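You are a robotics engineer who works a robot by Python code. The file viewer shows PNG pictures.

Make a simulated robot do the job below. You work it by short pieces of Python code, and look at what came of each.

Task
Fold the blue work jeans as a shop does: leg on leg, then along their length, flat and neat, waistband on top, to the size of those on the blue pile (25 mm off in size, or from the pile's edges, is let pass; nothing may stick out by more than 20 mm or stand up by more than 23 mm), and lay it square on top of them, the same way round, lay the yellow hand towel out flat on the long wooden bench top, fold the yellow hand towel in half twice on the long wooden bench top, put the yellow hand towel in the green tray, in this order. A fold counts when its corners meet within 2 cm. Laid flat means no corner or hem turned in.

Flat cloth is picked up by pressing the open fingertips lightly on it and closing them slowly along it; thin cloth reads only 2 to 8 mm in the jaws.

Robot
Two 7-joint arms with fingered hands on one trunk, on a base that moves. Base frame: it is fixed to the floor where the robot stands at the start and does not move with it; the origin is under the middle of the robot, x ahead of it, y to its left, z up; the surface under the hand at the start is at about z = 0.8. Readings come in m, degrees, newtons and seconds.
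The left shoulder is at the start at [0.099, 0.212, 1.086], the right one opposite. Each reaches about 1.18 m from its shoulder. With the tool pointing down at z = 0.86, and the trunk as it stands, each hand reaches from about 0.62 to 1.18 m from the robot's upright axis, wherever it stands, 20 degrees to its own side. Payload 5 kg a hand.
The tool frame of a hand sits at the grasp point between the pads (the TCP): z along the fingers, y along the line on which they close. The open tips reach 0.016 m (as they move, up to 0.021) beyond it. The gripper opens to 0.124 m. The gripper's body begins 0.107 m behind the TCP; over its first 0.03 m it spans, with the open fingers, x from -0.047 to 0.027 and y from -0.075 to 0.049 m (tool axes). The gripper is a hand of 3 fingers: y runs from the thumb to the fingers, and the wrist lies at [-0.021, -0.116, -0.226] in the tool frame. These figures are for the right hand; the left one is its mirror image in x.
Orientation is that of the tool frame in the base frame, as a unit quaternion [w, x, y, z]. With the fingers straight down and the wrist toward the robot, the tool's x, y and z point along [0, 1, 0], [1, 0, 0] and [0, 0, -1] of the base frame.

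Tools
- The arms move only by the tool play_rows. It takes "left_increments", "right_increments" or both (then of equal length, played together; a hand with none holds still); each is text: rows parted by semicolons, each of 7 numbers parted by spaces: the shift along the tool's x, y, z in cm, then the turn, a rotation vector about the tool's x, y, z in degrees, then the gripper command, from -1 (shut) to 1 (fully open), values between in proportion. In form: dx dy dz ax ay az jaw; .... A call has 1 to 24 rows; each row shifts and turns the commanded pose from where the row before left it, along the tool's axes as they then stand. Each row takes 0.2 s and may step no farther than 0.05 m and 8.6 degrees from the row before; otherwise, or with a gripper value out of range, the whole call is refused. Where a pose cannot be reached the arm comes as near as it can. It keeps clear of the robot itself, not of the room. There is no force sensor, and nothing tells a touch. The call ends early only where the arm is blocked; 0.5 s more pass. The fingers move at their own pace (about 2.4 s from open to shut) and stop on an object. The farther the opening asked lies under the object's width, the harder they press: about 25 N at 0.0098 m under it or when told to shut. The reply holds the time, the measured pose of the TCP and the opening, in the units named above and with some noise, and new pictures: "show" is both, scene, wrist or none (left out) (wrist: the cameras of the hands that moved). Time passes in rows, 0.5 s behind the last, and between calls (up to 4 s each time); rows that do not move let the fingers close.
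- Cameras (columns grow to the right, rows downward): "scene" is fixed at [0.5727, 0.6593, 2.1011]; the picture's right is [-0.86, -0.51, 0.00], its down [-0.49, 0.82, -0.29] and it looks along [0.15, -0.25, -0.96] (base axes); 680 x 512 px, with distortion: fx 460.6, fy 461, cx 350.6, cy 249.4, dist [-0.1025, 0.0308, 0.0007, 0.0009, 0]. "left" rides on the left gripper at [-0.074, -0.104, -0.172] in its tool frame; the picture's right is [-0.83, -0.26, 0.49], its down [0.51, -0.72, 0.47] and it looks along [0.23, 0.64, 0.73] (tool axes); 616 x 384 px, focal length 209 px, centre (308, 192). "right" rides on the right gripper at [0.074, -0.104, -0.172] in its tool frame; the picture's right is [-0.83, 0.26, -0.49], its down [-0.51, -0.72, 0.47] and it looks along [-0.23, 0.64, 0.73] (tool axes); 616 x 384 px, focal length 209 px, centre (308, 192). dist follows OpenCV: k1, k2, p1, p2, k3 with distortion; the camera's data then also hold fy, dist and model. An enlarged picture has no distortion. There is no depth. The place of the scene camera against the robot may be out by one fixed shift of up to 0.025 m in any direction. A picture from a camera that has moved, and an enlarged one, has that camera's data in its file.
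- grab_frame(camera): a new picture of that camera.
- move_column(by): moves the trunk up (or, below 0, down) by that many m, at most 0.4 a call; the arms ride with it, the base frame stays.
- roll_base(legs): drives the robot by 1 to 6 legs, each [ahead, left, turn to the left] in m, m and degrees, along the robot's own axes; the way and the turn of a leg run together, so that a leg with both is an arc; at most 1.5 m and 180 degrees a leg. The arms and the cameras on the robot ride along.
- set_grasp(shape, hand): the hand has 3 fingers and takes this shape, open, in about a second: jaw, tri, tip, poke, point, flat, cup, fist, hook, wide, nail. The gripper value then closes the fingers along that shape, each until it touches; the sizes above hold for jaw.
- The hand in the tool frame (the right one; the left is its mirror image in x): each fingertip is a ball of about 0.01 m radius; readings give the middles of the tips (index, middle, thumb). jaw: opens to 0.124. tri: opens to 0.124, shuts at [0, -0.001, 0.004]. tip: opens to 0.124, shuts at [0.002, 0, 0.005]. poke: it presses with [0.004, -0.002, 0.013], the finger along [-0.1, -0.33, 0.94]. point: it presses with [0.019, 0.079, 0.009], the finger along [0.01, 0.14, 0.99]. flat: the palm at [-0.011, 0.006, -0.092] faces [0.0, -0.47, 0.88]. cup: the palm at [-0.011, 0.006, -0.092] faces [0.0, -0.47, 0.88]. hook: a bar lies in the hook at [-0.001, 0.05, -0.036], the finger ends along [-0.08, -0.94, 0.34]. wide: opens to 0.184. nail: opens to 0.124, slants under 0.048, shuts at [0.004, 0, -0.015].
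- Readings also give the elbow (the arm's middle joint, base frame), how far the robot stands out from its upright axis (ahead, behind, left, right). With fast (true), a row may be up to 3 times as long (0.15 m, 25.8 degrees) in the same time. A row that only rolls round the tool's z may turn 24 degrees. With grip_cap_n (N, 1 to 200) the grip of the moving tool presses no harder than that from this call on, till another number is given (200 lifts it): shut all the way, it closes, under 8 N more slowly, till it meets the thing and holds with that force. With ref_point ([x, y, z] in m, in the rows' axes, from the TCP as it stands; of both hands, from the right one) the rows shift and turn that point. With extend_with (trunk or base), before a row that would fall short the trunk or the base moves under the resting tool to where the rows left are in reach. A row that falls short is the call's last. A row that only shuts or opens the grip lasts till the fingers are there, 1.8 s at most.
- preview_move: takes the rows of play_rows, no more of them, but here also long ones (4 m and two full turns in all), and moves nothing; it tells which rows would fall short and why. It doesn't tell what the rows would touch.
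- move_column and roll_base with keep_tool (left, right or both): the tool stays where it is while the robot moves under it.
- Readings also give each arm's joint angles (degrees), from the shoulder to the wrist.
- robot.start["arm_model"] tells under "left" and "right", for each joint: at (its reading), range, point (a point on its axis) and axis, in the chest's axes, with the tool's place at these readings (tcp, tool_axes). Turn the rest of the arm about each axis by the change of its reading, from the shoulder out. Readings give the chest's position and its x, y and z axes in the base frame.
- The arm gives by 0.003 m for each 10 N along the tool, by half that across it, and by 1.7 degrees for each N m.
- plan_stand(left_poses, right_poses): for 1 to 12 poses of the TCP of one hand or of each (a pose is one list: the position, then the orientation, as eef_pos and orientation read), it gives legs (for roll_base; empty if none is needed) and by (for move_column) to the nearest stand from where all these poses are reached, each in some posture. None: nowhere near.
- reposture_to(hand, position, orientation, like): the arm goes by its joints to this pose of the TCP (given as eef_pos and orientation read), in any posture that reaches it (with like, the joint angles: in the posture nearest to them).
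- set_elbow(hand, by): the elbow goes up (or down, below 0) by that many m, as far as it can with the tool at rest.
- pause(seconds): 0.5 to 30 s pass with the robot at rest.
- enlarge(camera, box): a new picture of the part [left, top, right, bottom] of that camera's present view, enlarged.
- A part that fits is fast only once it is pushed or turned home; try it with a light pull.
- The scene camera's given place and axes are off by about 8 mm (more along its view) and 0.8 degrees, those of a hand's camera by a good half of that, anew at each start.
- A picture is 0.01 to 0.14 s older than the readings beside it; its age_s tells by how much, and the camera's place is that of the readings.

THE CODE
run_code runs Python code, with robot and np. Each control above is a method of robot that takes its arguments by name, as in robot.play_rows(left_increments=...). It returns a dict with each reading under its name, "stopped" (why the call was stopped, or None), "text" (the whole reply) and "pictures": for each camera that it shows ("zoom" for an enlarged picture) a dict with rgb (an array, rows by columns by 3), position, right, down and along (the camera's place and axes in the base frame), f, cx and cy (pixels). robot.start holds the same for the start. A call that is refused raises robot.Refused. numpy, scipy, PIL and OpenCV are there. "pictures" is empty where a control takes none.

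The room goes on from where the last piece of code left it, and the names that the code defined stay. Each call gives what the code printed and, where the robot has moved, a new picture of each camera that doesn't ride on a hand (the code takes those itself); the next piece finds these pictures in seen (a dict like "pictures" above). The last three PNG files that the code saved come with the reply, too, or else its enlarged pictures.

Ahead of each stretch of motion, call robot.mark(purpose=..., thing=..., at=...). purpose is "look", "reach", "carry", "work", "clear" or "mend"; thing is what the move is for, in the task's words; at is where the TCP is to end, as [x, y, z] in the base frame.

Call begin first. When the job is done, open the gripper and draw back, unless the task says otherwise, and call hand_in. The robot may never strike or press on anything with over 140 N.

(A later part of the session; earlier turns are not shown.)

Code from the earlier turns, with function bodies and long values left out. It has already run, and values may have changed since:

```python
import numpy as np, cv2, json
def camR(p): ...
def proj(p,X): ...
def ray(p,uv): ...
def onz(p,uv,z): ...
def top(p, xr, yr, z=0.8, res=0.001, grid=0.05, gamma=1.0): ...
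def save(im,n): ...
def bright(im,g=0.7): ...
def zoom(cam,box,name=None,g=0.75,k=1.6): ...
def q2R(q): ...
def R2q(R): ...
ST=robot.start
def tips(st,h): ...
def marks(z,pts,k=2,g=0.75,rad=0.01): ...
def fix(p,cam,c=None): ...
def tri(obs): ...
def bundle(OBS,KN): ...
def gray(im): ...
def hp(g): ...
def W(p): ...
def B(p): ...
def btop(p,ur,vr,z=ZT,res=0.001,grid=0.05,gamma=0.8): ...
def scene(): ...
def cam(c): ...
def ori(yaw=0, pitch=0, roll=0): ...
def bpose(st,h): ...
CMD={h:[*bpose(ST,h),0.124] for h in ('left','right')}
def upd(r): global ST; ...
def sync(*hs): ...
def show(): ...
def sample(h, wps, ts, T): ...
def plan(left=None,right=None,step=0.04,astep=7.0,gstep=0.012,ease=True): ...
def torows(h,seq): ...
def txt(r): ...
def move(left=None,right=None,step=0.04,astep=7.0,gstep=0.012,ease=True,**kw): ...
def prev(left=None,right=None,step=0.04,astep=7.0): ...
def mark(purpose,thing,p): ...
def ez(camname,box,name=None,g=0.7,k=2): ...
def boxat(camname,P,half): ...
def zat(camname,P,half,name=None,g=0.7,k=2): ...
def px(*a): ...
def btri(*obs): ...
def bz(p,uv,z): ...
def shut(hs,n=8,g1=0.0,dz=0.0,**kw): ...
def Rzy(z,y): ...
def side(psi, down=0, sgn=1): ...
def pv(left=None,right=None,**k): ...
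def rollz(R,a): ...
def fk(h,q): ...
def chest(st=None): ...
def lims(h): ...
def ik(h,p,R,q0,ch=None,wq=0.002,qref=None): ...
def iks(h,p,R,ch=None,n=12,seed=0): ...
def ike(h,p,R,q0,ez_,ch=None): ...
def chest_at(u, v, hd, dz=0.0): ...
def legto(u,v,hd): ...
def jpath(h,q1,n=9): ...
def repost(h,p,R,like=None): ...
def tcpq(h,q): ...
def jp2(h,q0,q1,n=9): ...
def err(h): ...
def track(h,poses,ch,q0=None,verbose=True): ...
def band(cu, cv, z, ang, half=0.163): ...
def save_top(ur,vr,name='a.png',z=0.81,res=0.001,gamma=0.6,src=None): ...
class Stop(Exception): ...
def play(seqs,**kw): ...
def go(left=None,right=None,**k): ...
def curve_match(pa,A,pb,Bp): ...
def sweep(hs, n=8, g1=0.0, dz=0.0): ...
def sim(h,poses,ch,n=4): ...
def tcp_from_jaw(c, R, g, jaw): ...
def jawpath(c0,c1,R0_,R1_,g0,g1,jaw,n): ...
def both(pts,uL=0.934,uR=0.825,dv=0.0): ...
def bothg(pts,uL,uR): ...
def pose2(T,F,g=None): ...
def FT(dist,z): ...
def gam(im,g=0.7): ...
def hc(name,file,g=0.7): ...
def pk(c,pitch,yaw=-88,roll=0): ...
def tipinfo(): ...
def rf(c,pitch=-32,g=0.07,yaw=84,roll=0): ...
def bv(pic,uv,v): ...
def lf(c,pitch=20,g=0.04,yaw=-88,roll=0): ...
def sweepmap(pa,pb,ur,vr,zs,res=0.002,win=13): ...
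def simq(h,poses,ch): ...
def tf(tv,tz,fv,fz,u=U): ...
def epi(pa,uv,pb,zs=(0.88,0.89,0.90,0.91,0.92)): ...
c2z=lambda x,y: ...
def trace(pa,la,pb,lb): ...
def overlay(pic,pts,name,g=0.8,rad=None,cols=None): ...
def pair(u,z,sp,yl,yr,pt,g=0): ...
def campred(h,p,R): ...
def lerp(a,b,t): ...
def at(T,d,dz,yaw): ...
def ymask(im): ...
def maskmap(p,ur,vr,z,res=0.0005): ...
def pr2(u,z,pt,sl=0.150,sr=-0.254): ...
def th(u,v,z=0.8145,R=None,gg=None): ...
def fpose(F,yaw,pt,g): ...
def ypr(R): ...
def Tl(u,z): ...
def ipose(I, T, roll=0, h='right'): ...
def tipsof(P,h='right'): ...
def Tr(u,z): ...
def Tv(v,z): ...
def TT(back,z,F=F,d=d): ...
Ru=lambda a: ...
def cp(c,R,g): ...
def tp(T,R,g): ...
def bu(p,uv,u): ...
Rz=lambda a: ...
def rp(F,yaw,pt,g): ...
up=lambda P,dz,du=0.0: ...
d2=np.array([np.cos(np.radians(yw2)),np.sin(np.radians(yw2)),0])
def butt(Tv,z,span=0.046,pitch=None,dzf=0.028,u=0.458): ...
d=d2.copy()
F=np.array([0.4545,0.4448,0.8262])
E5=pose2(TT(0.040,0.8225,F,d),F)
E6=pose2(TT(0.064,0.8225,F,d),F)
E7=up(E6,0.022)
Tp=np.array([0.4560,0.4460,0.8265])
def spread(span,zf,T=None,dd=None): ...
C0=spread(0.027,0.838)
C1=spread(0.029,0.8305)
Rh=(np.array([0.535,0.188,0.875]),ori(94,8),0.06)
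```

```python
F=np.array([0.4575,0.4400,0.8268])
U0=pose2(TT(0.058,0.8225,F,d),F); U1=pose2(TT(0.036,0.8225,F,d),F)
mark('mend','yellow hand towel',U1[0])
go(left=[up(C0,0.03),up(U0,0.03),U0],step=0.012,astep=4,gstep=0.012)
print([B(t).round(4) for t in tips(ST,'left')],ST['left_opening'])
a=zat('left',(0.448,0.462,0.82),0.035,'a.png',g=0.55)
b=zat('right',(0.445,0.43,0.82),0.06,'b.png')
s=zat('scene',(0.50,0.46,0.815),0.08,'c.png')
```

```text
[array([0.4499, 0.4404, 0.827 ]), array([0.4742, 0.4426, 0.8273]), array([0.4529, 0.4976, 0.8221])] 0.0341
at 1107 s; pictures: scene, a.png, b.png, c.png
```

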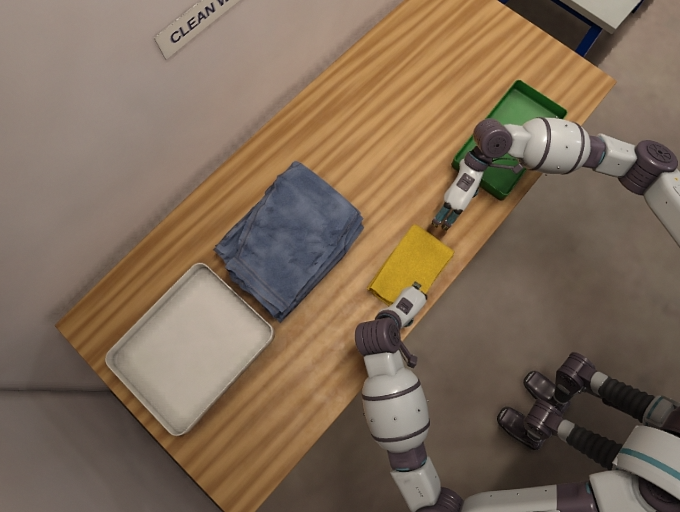

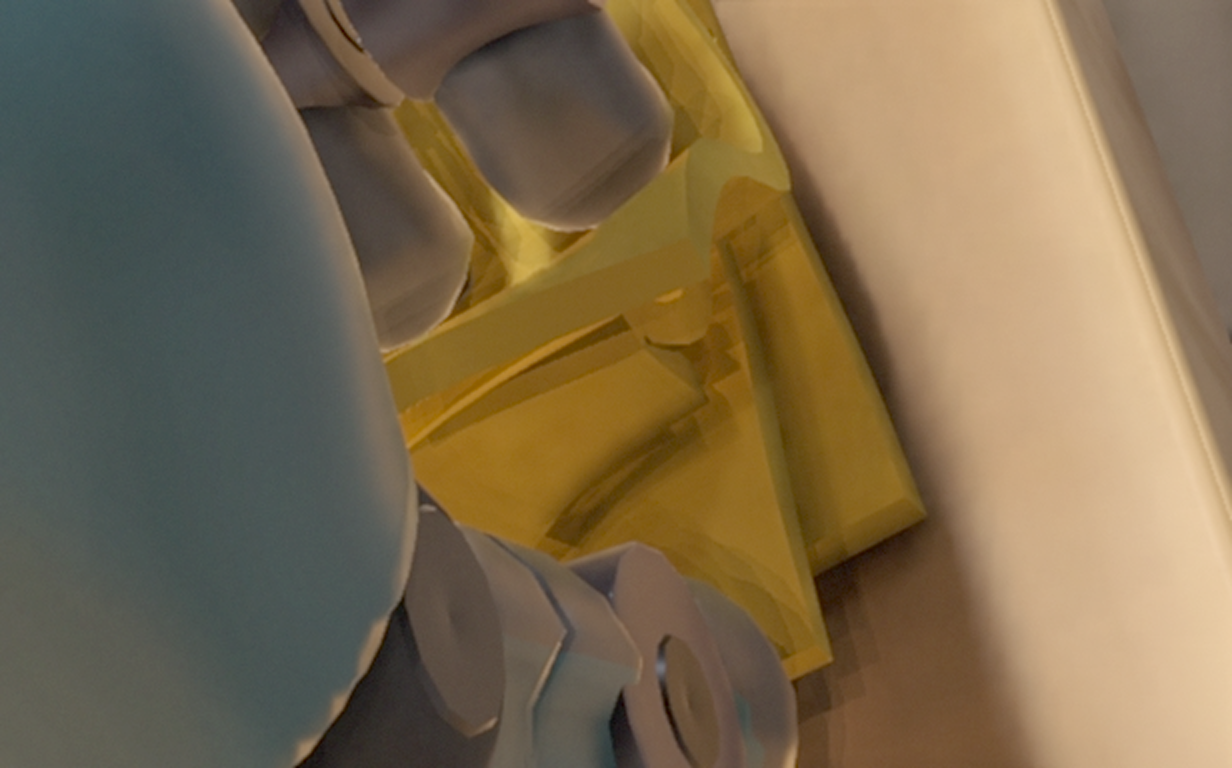

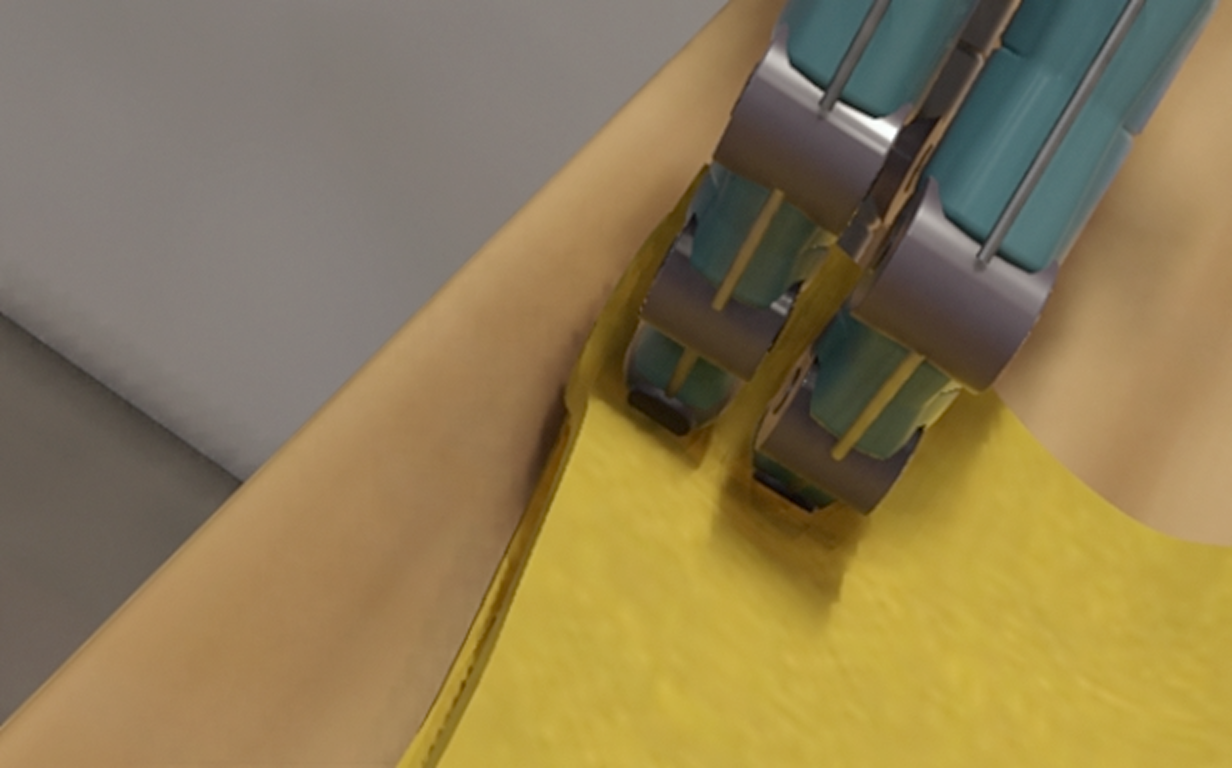

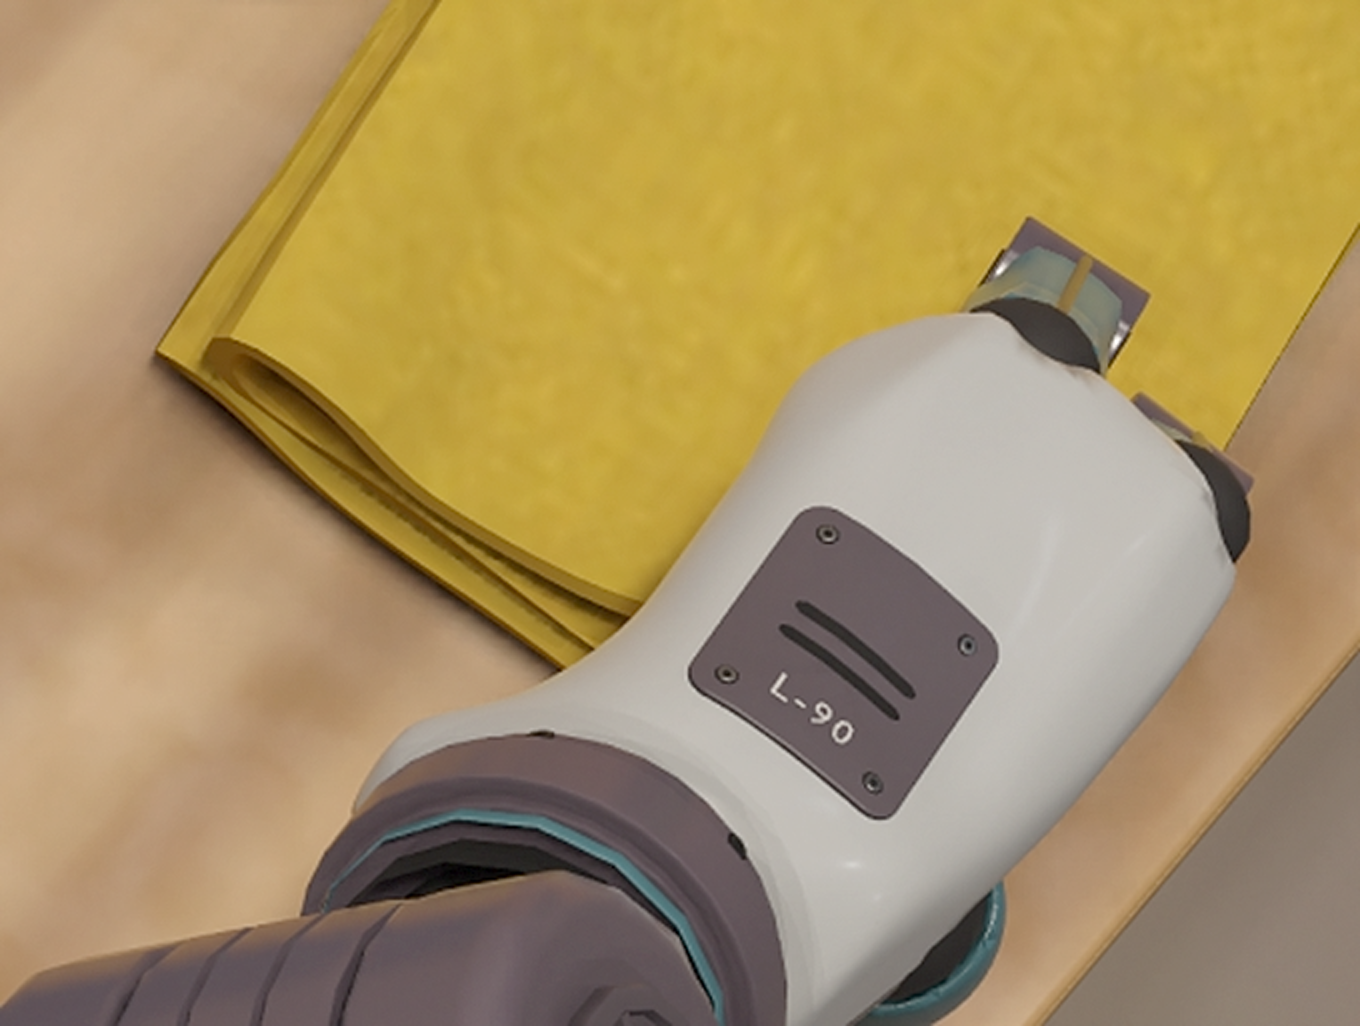

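```python
U1=pose2(TT(0.036,0.8225,F,d),F)
go(left=[U1],step=0.003,gstep=0.004,astep=2)
p,R,g=CMD['left']; y=R[:,1]; g1=0.008
p1=p+y*(g-g1)/2+np.array([0,0,0.002])
play({'left':[(p1,R,g1),(p1,R,g1)]})
print([B(t).round(4) for t in tips(ST,'left')],ST['left_opening'])
U2=(p1+np.array([-0.001,-0.012,0.036]),R,g1)
mark('mend','yellow hand towel',U2[0])
go(left=[(p1+[0,-0.001,0.012],R,g1),U2],step=0.006)
print([B(t).round(4) for t in tips(ST,'left')],ST['left_opening'])
a=zat('left',(0.448,0.455,0.83),0.045,'a.png',g=0.55)
b=zat('right',(0.46,0.36,0.82),0.13,'b.png')
c=zat('left',(0.45,0.35,0.82),0.08,'c.png',g=0.55)
```

```text
[array([0.4487, 0.4417, 0.8292]), array([0.472 , 0.4419, 0.8303]), array([0.4535, 0.4661, 0.8268])] 0.0124
[array([0.4488, 0.4289, 0.8649]), array([0.4719, 0.4301, 0.8656]), array([0.4525, 0.4561, 0.8626])] 0.0097
at 1112 s; pictures: scene, a.png, b.png, c.png
```

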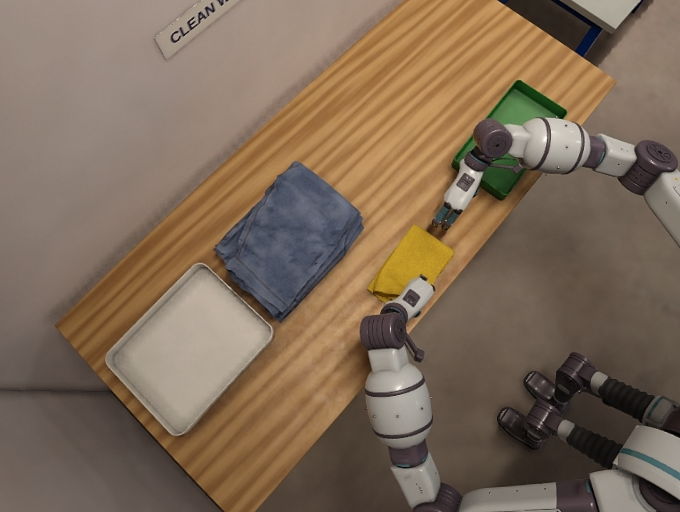

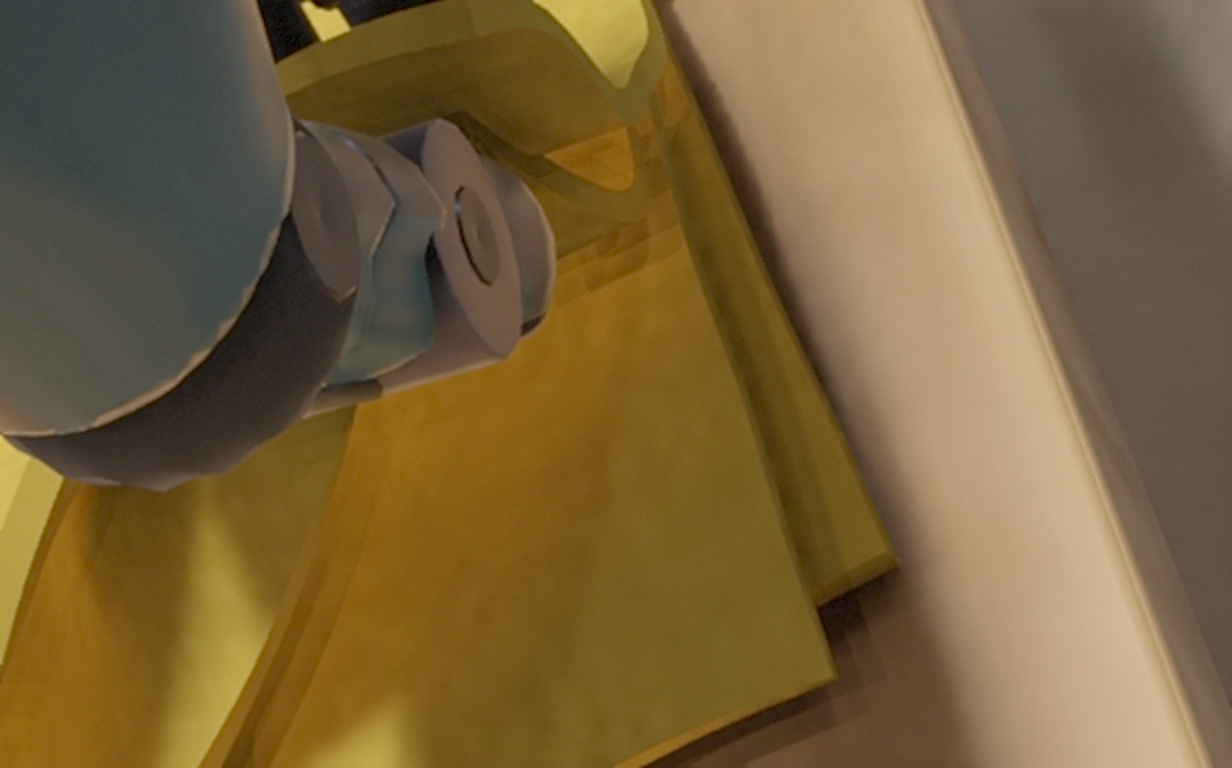

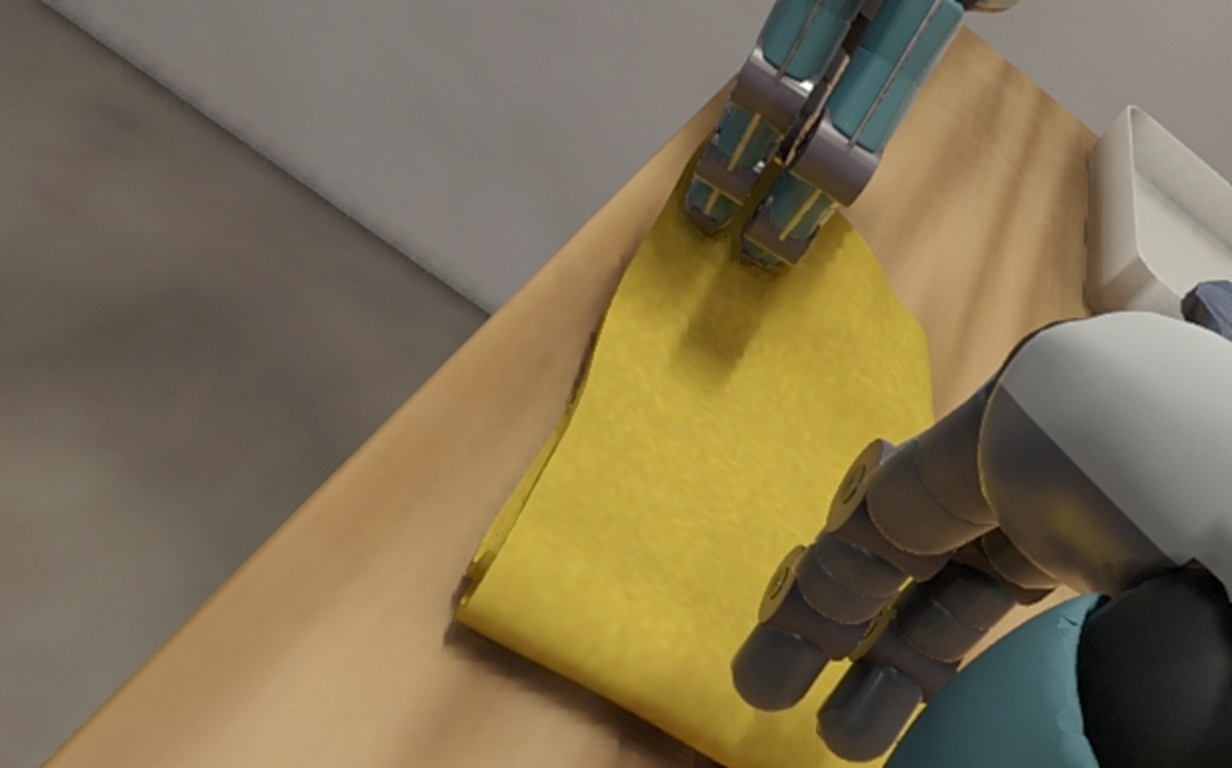

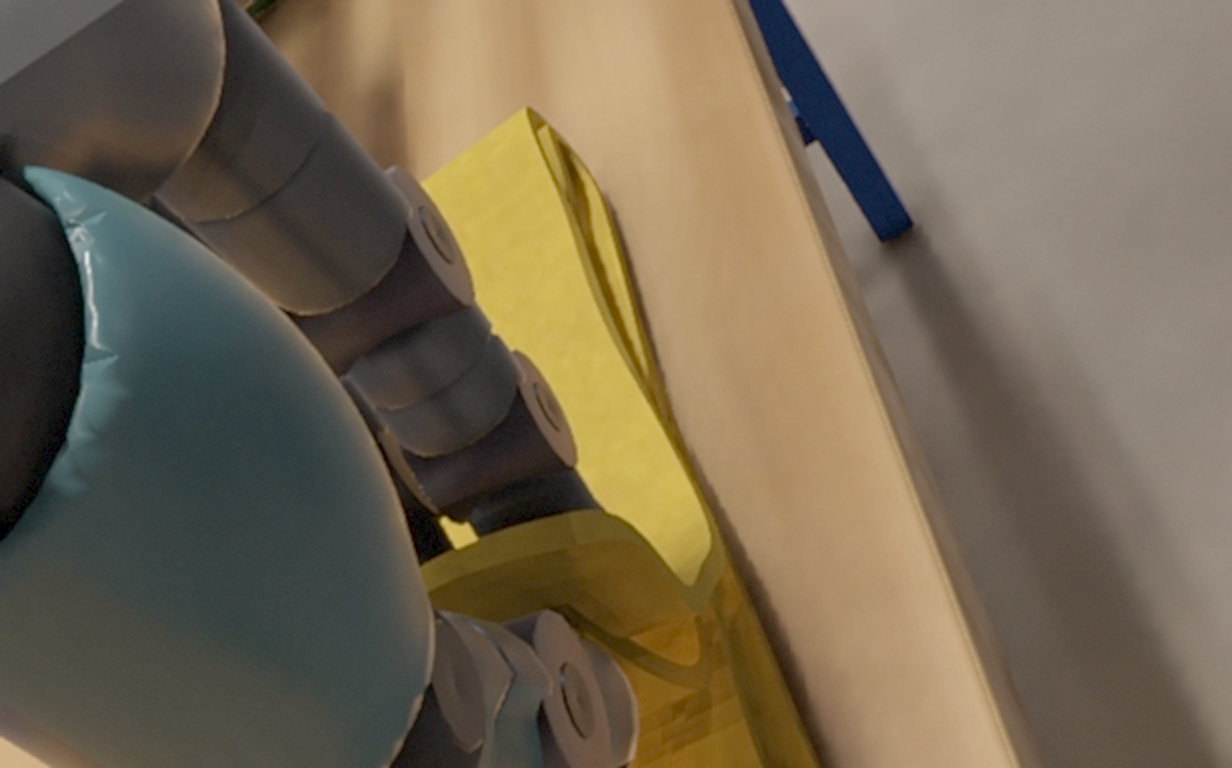

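```python
print('L1',bz(a,(898,567),0.801).round(4),'L2',bz(a,(836,680),0.8055).round(4))
print('far (before lift)',bz(s,(205,362),0.833).round(4),bz(s,(155,352),0.8066).round(4))
b2=zat('right',(0.46,0.28,0.815),0.06,'b.png')
s2=zat('scene',(0.52,0.38,0.815),0.16,'c.png')
a2=zat('left',(0.53,0.47,0.83),0.07,'a.png')
```

```text
L1 [0.4299 0.4727 0.801 ] L2 [0.4391 0.4843 0.8055]
far (before lift) [0.5713 0.4955 0.833 ] [0.5811 0.4945 0.8066]
at 1112 s; pictures: b.png, c.png, a.png
```

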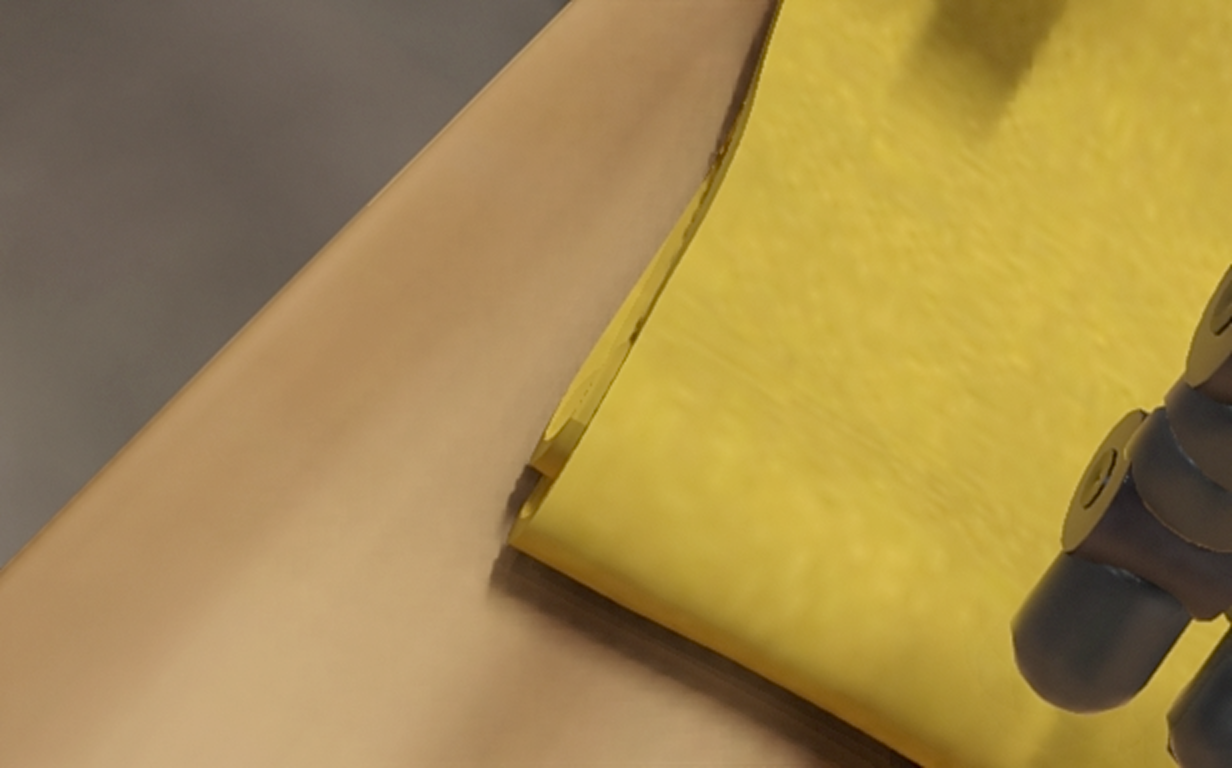

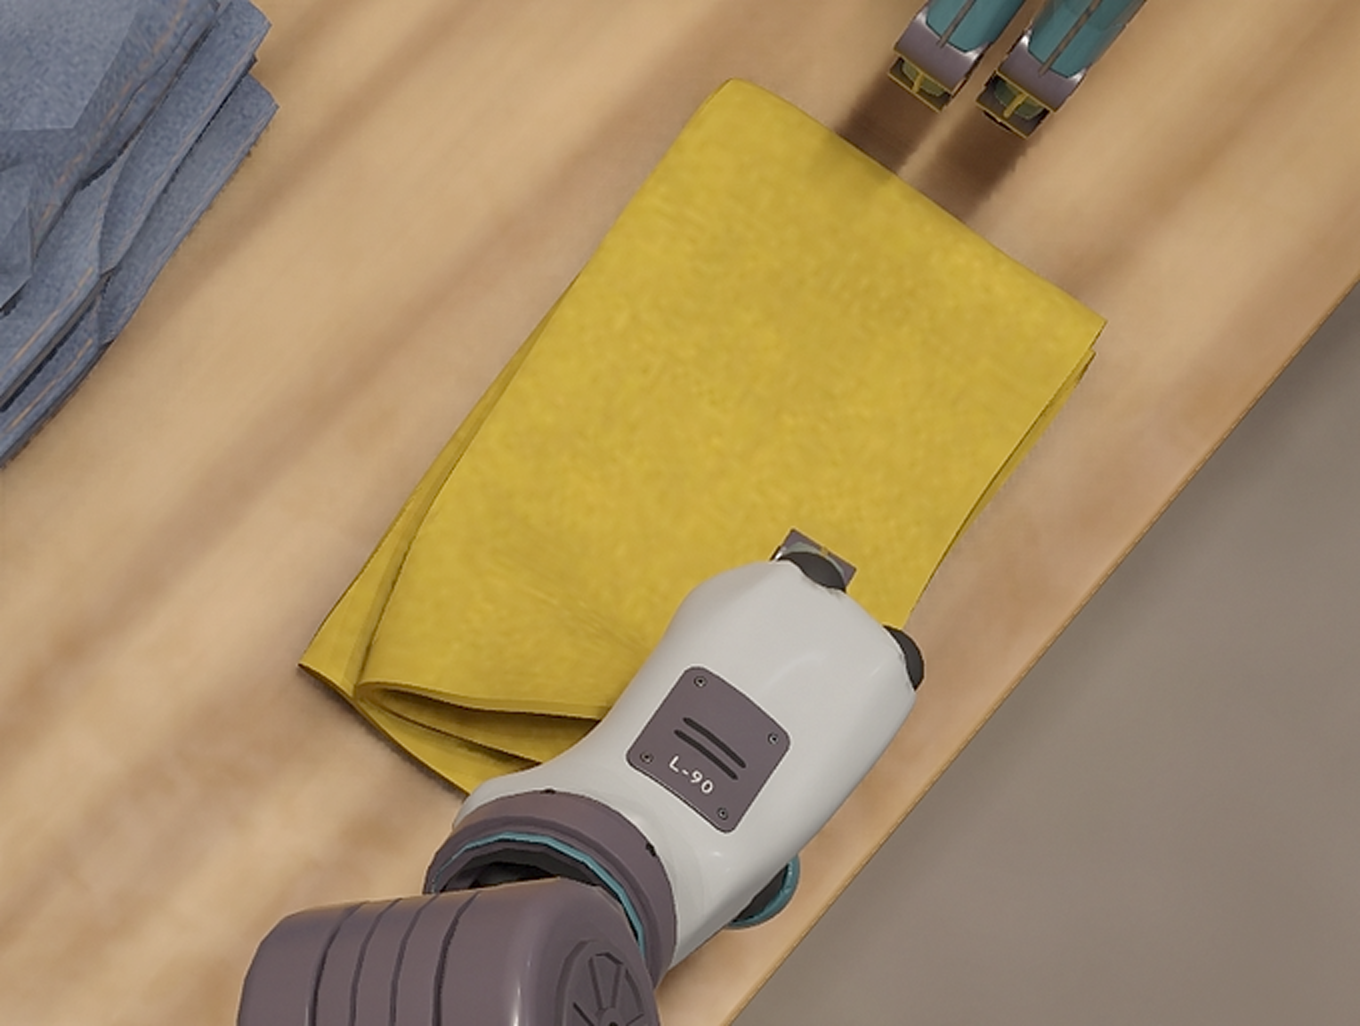

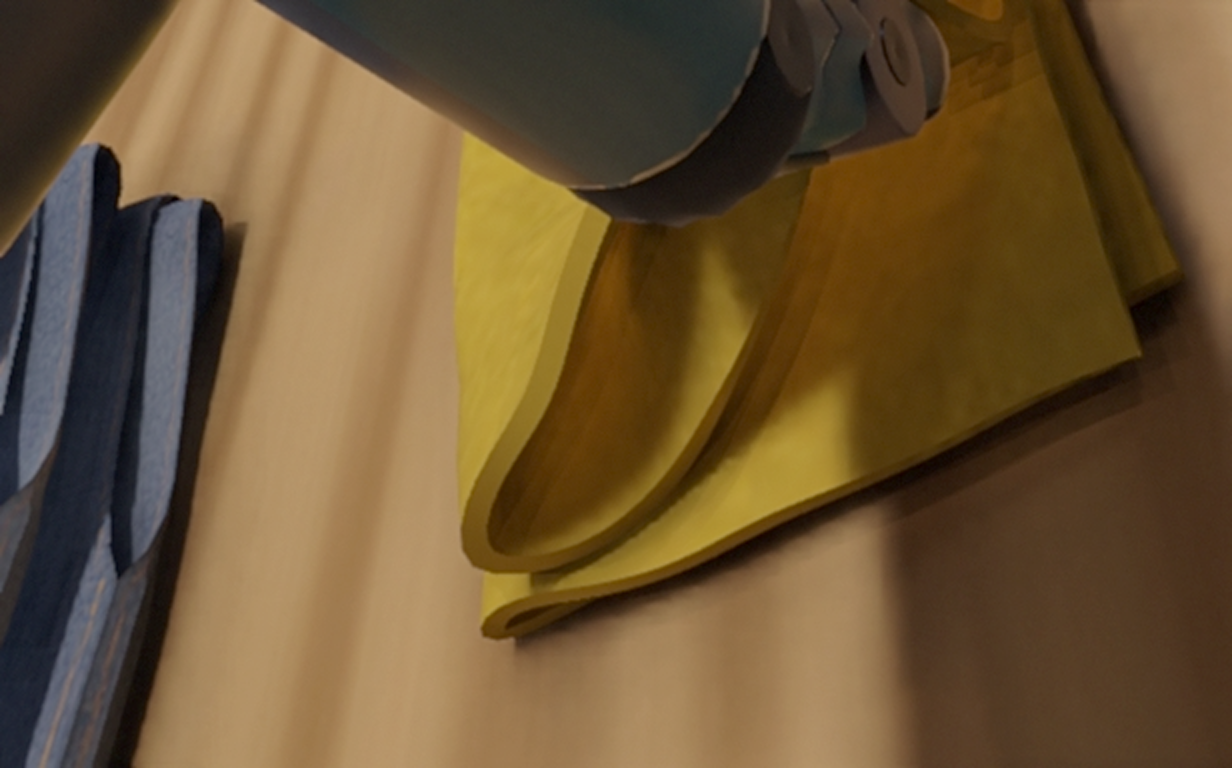

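```python
Rp=fpose(np.array([0.4735,0.312,0.8262]),95,1,0.12)
print(tipsof(Rp,'right'))
mark('work','yellow hand towel',Rp[0])
go(right=[up(Rp,0.025),Rp],step=0.015,gstep=0.015)
print([B(t).round(4) for t in tips(ST,'right')])
U3=(p1+np.array([0.001,-0.009,-0.0025]),R,g1)
mark('work','yellow hand towel',U3[0])
go(left=[(p1+np.array([0.002,-0.011,0.015]),R,g1),U3],step=0.005)
print([B(t).round(4) for t in tips(ST,'left')],ST['left_opening'])
a=zat('left',(0.448,0.455,0.82),0.045,'a.png',g=0.55)
b=zat('right',(0.45,0.37,0.82),0.08,'b.png')
s=zat('scene',(0.52,0.38,0.815),0.16,'c.png')
```

```text
[array([0.4656, 0.3108, 0.8262]), array([0.4894, 0.3134, 0.8262]), array([0.4857, 0.172 , 0.8257])]
[array([0.466 , 0.3081, 0.8282]), array([0.4886, 0.3133, 0.8282]), array([0.486 , 0.1725, 0.8282])]
[array([0.4516, 0.4311, 0.827 ]), array([0.4745, 0.4331, 0.8268]), array([0.4565, 0.4589, 0.8232])] 0.0053
at 1117 s; pictures: scene, a.png, b.png, c.png
```

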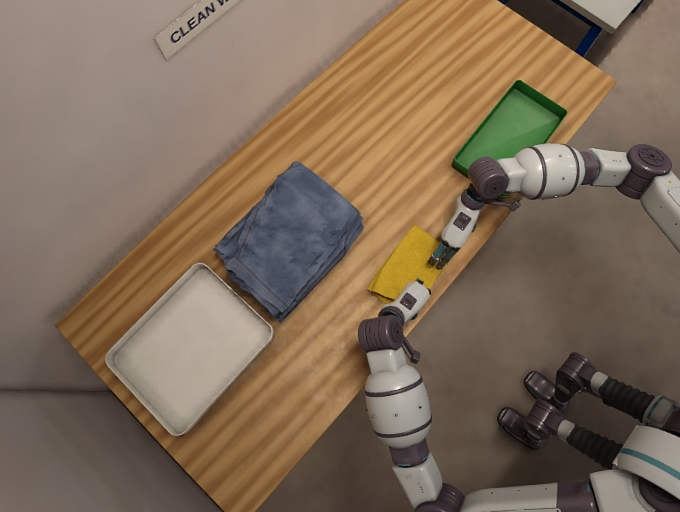

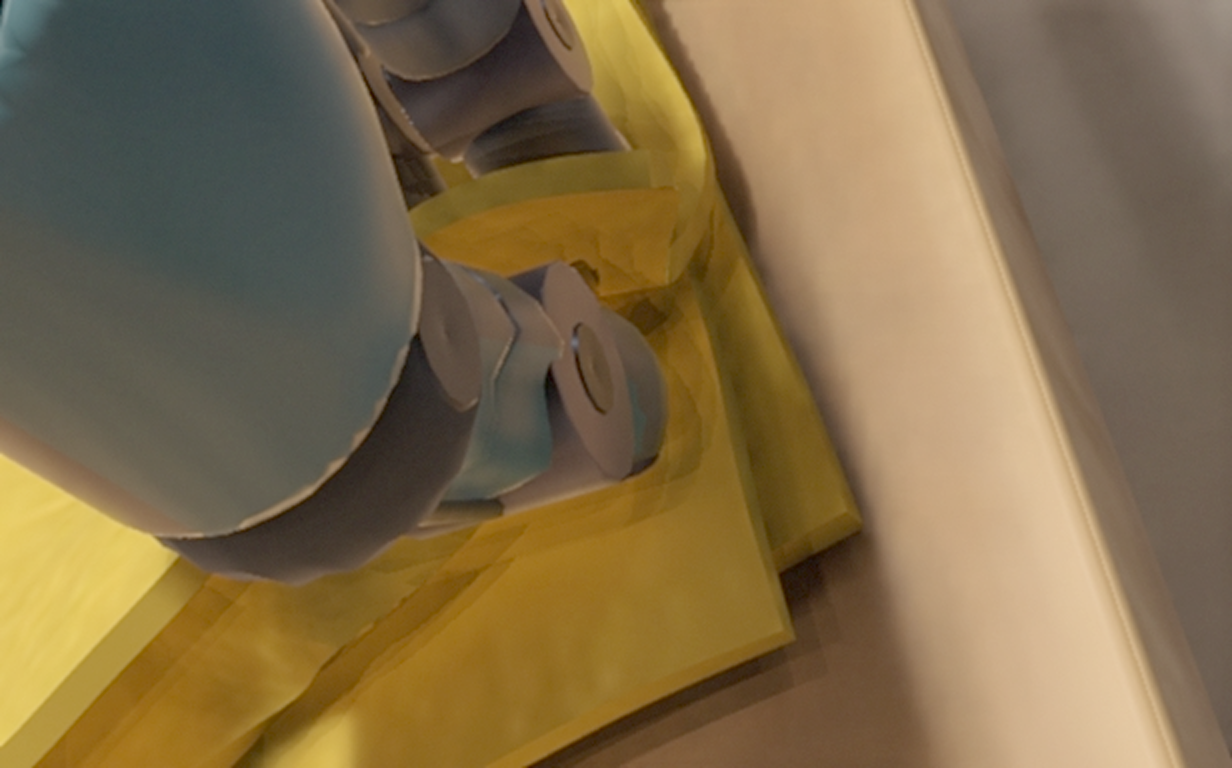

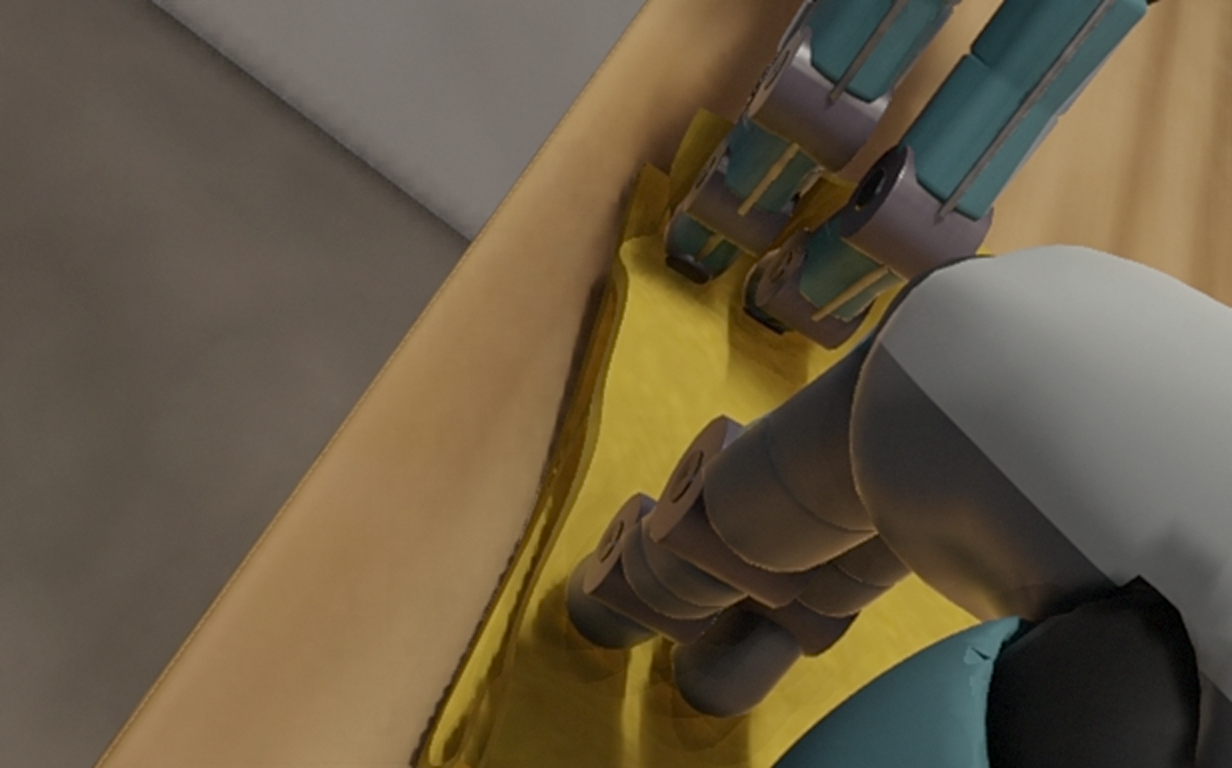

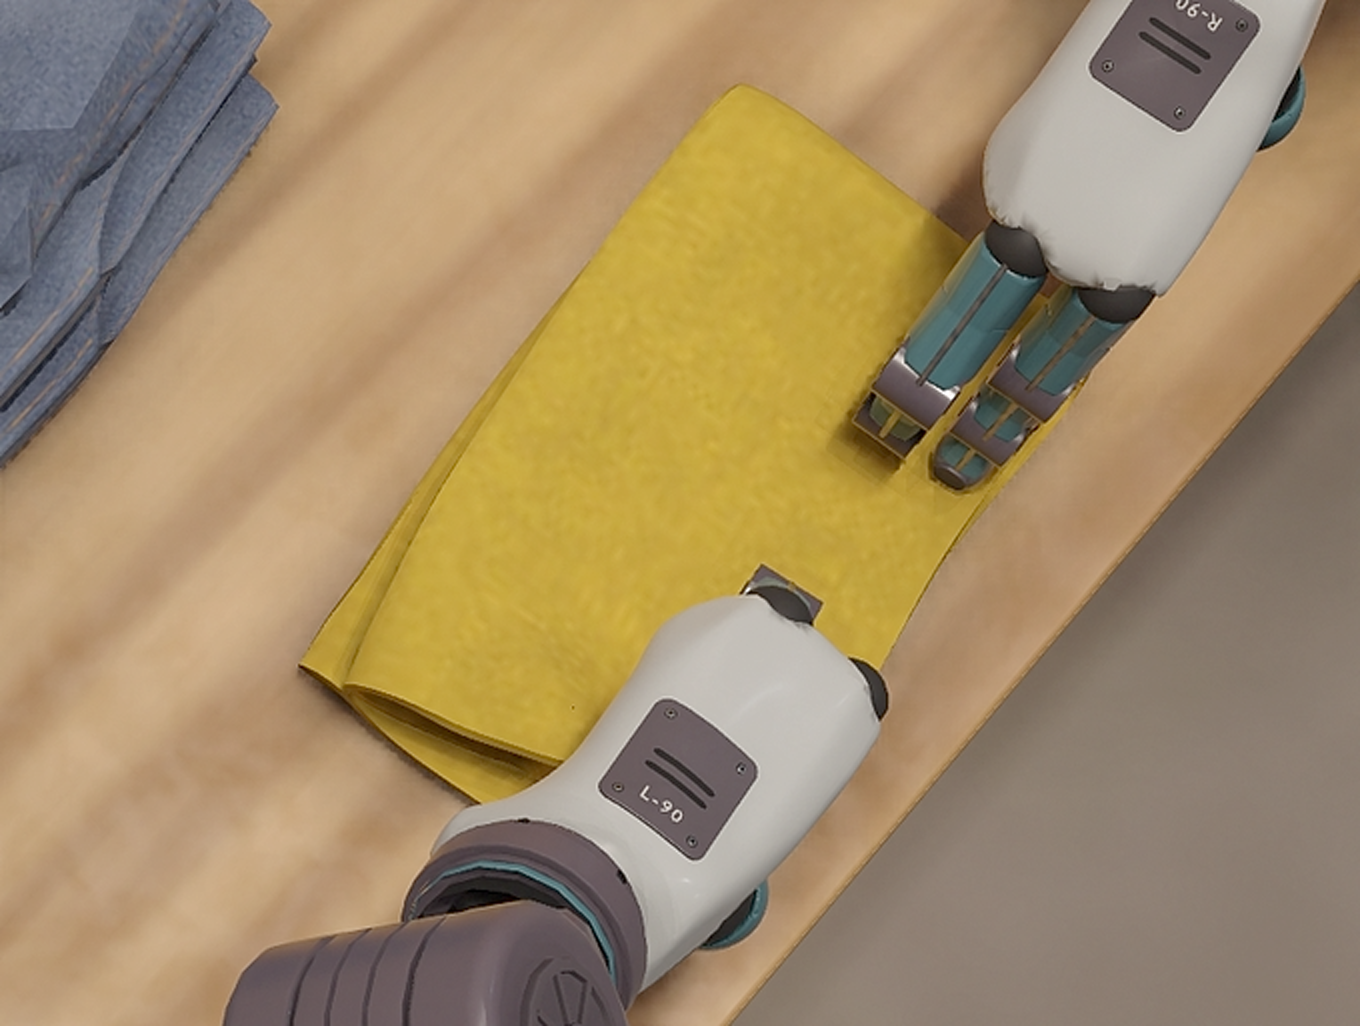

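```python
print('L1',bz(a,(862,527),0.801).round(4),'L2',bz(a,(795,638),0.8055).round(4))
print('far',bz(s,(343,692),0.829).round(4),bz(s,(299,665),0.8066).round(4))
a2=zat('left',(0.53,0.47,0.82),0.07,'a.png')
c=zat('left',(0.45,0.35,0.82),0.07,'c.png',g=0.55)
b2=zat('right',(0.46,0.27,0.815),0.05,'b.png')
```

```text
L1 [0.4294 0.4721 0.801 ] L2 [0.4384 0.4839 0.8055]
far [0.5621 0.4962 0.829 ] [0.5803 0.4946 0.8066]
at 1117 s; pictures: a.png, c.png, b.png
```

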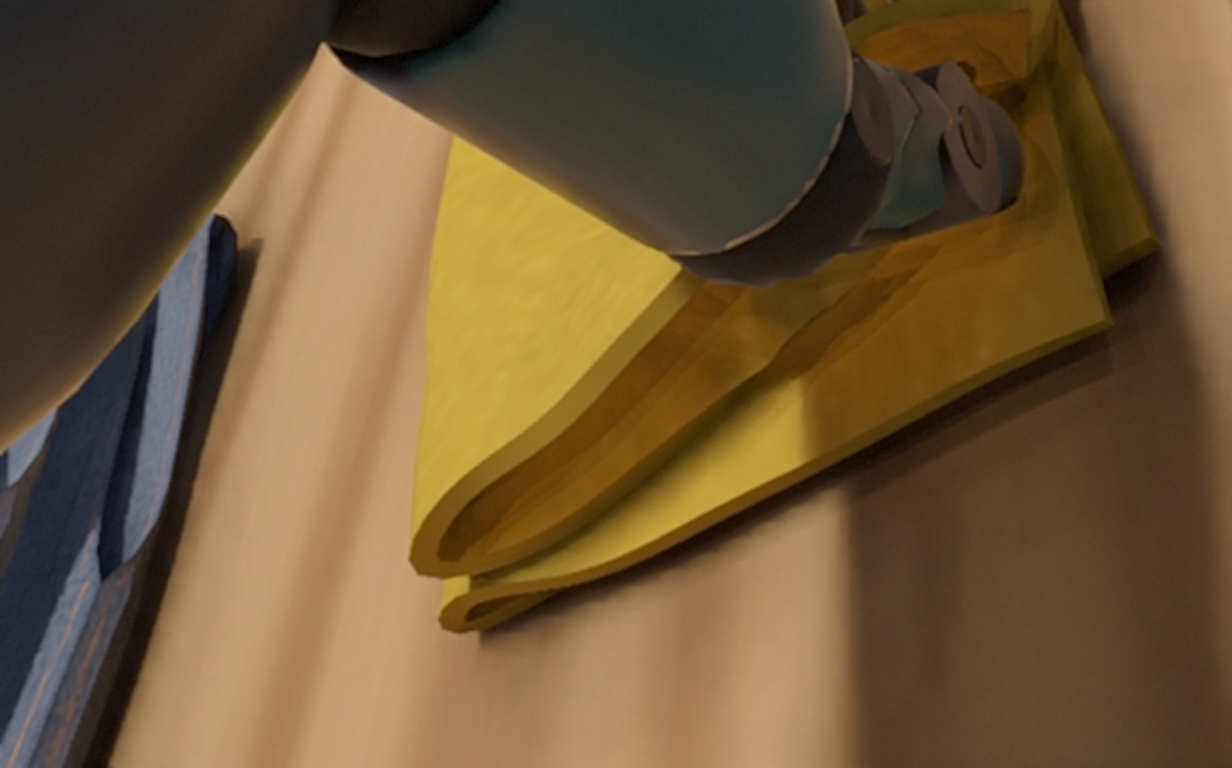

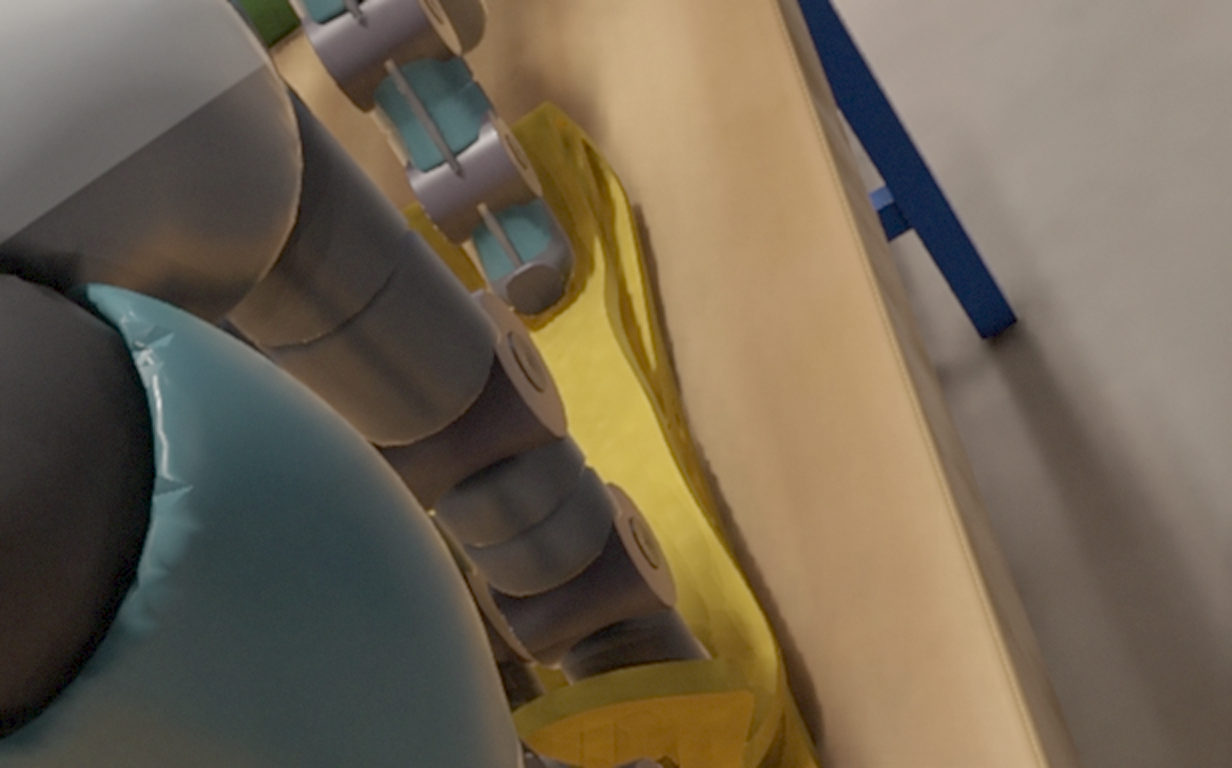

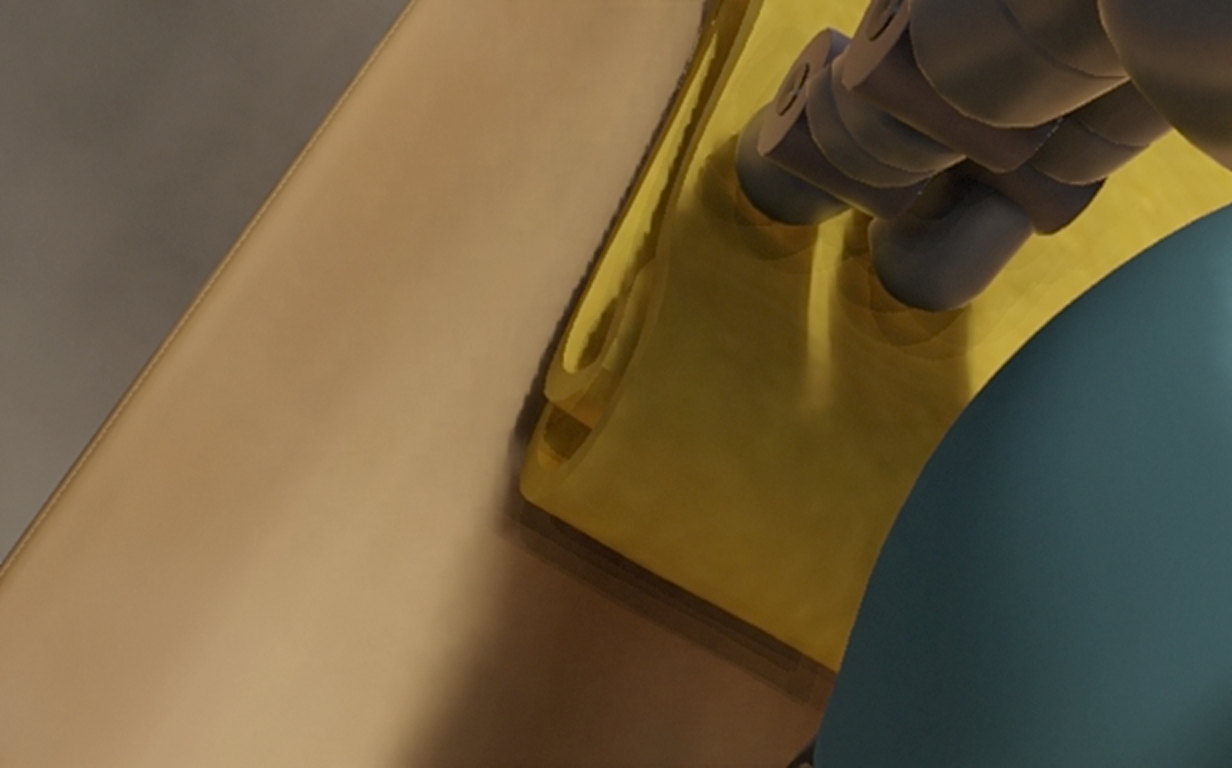

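```python
K0=fpose(np.array([0.4685,0.364,0.8285]),95,1,0.12); K1=fpose(np.array([0.4765,0.283,0.8300]),95,1,0.12)
mark('work','yellow hand towel',K1[0])
go(right=[up(Rp,0.014),up(K0,0.014),K0],step=0.01)
print([B(t).round(4) for t in tips(ST,'right')])
go(right=[K1,(K1[0]+np.array([0.002,-0.02,0.03]),K1[1],0.12)],step=0.007)
print([B(t).round(4) for t in tips(ST,'right')])
a=zat('left',(0.448,0.455,0.82),0.045,'a.png',g=0.55)
b=zat('right',(0.46,0.30,0.82),0.08,'b.png')
c=zat('left',(0.45,0.35,0.82),0.07,'c.png',g=0.55)
```

```text
[array([0.4606, 0.3643, 0.829 ]), array([0.4852, 0.366 , 0.8294]), array([0.4823, 0.2246, 0.8281])]
[array([0.4692, 0.2636, 0.862 ]), array([0.4938, 0.2653, 0.8624]), array([0.4906, 0.1239, 0.8611])]
at 1123 s; pictures: scene, a.png, b.png, c.png
```

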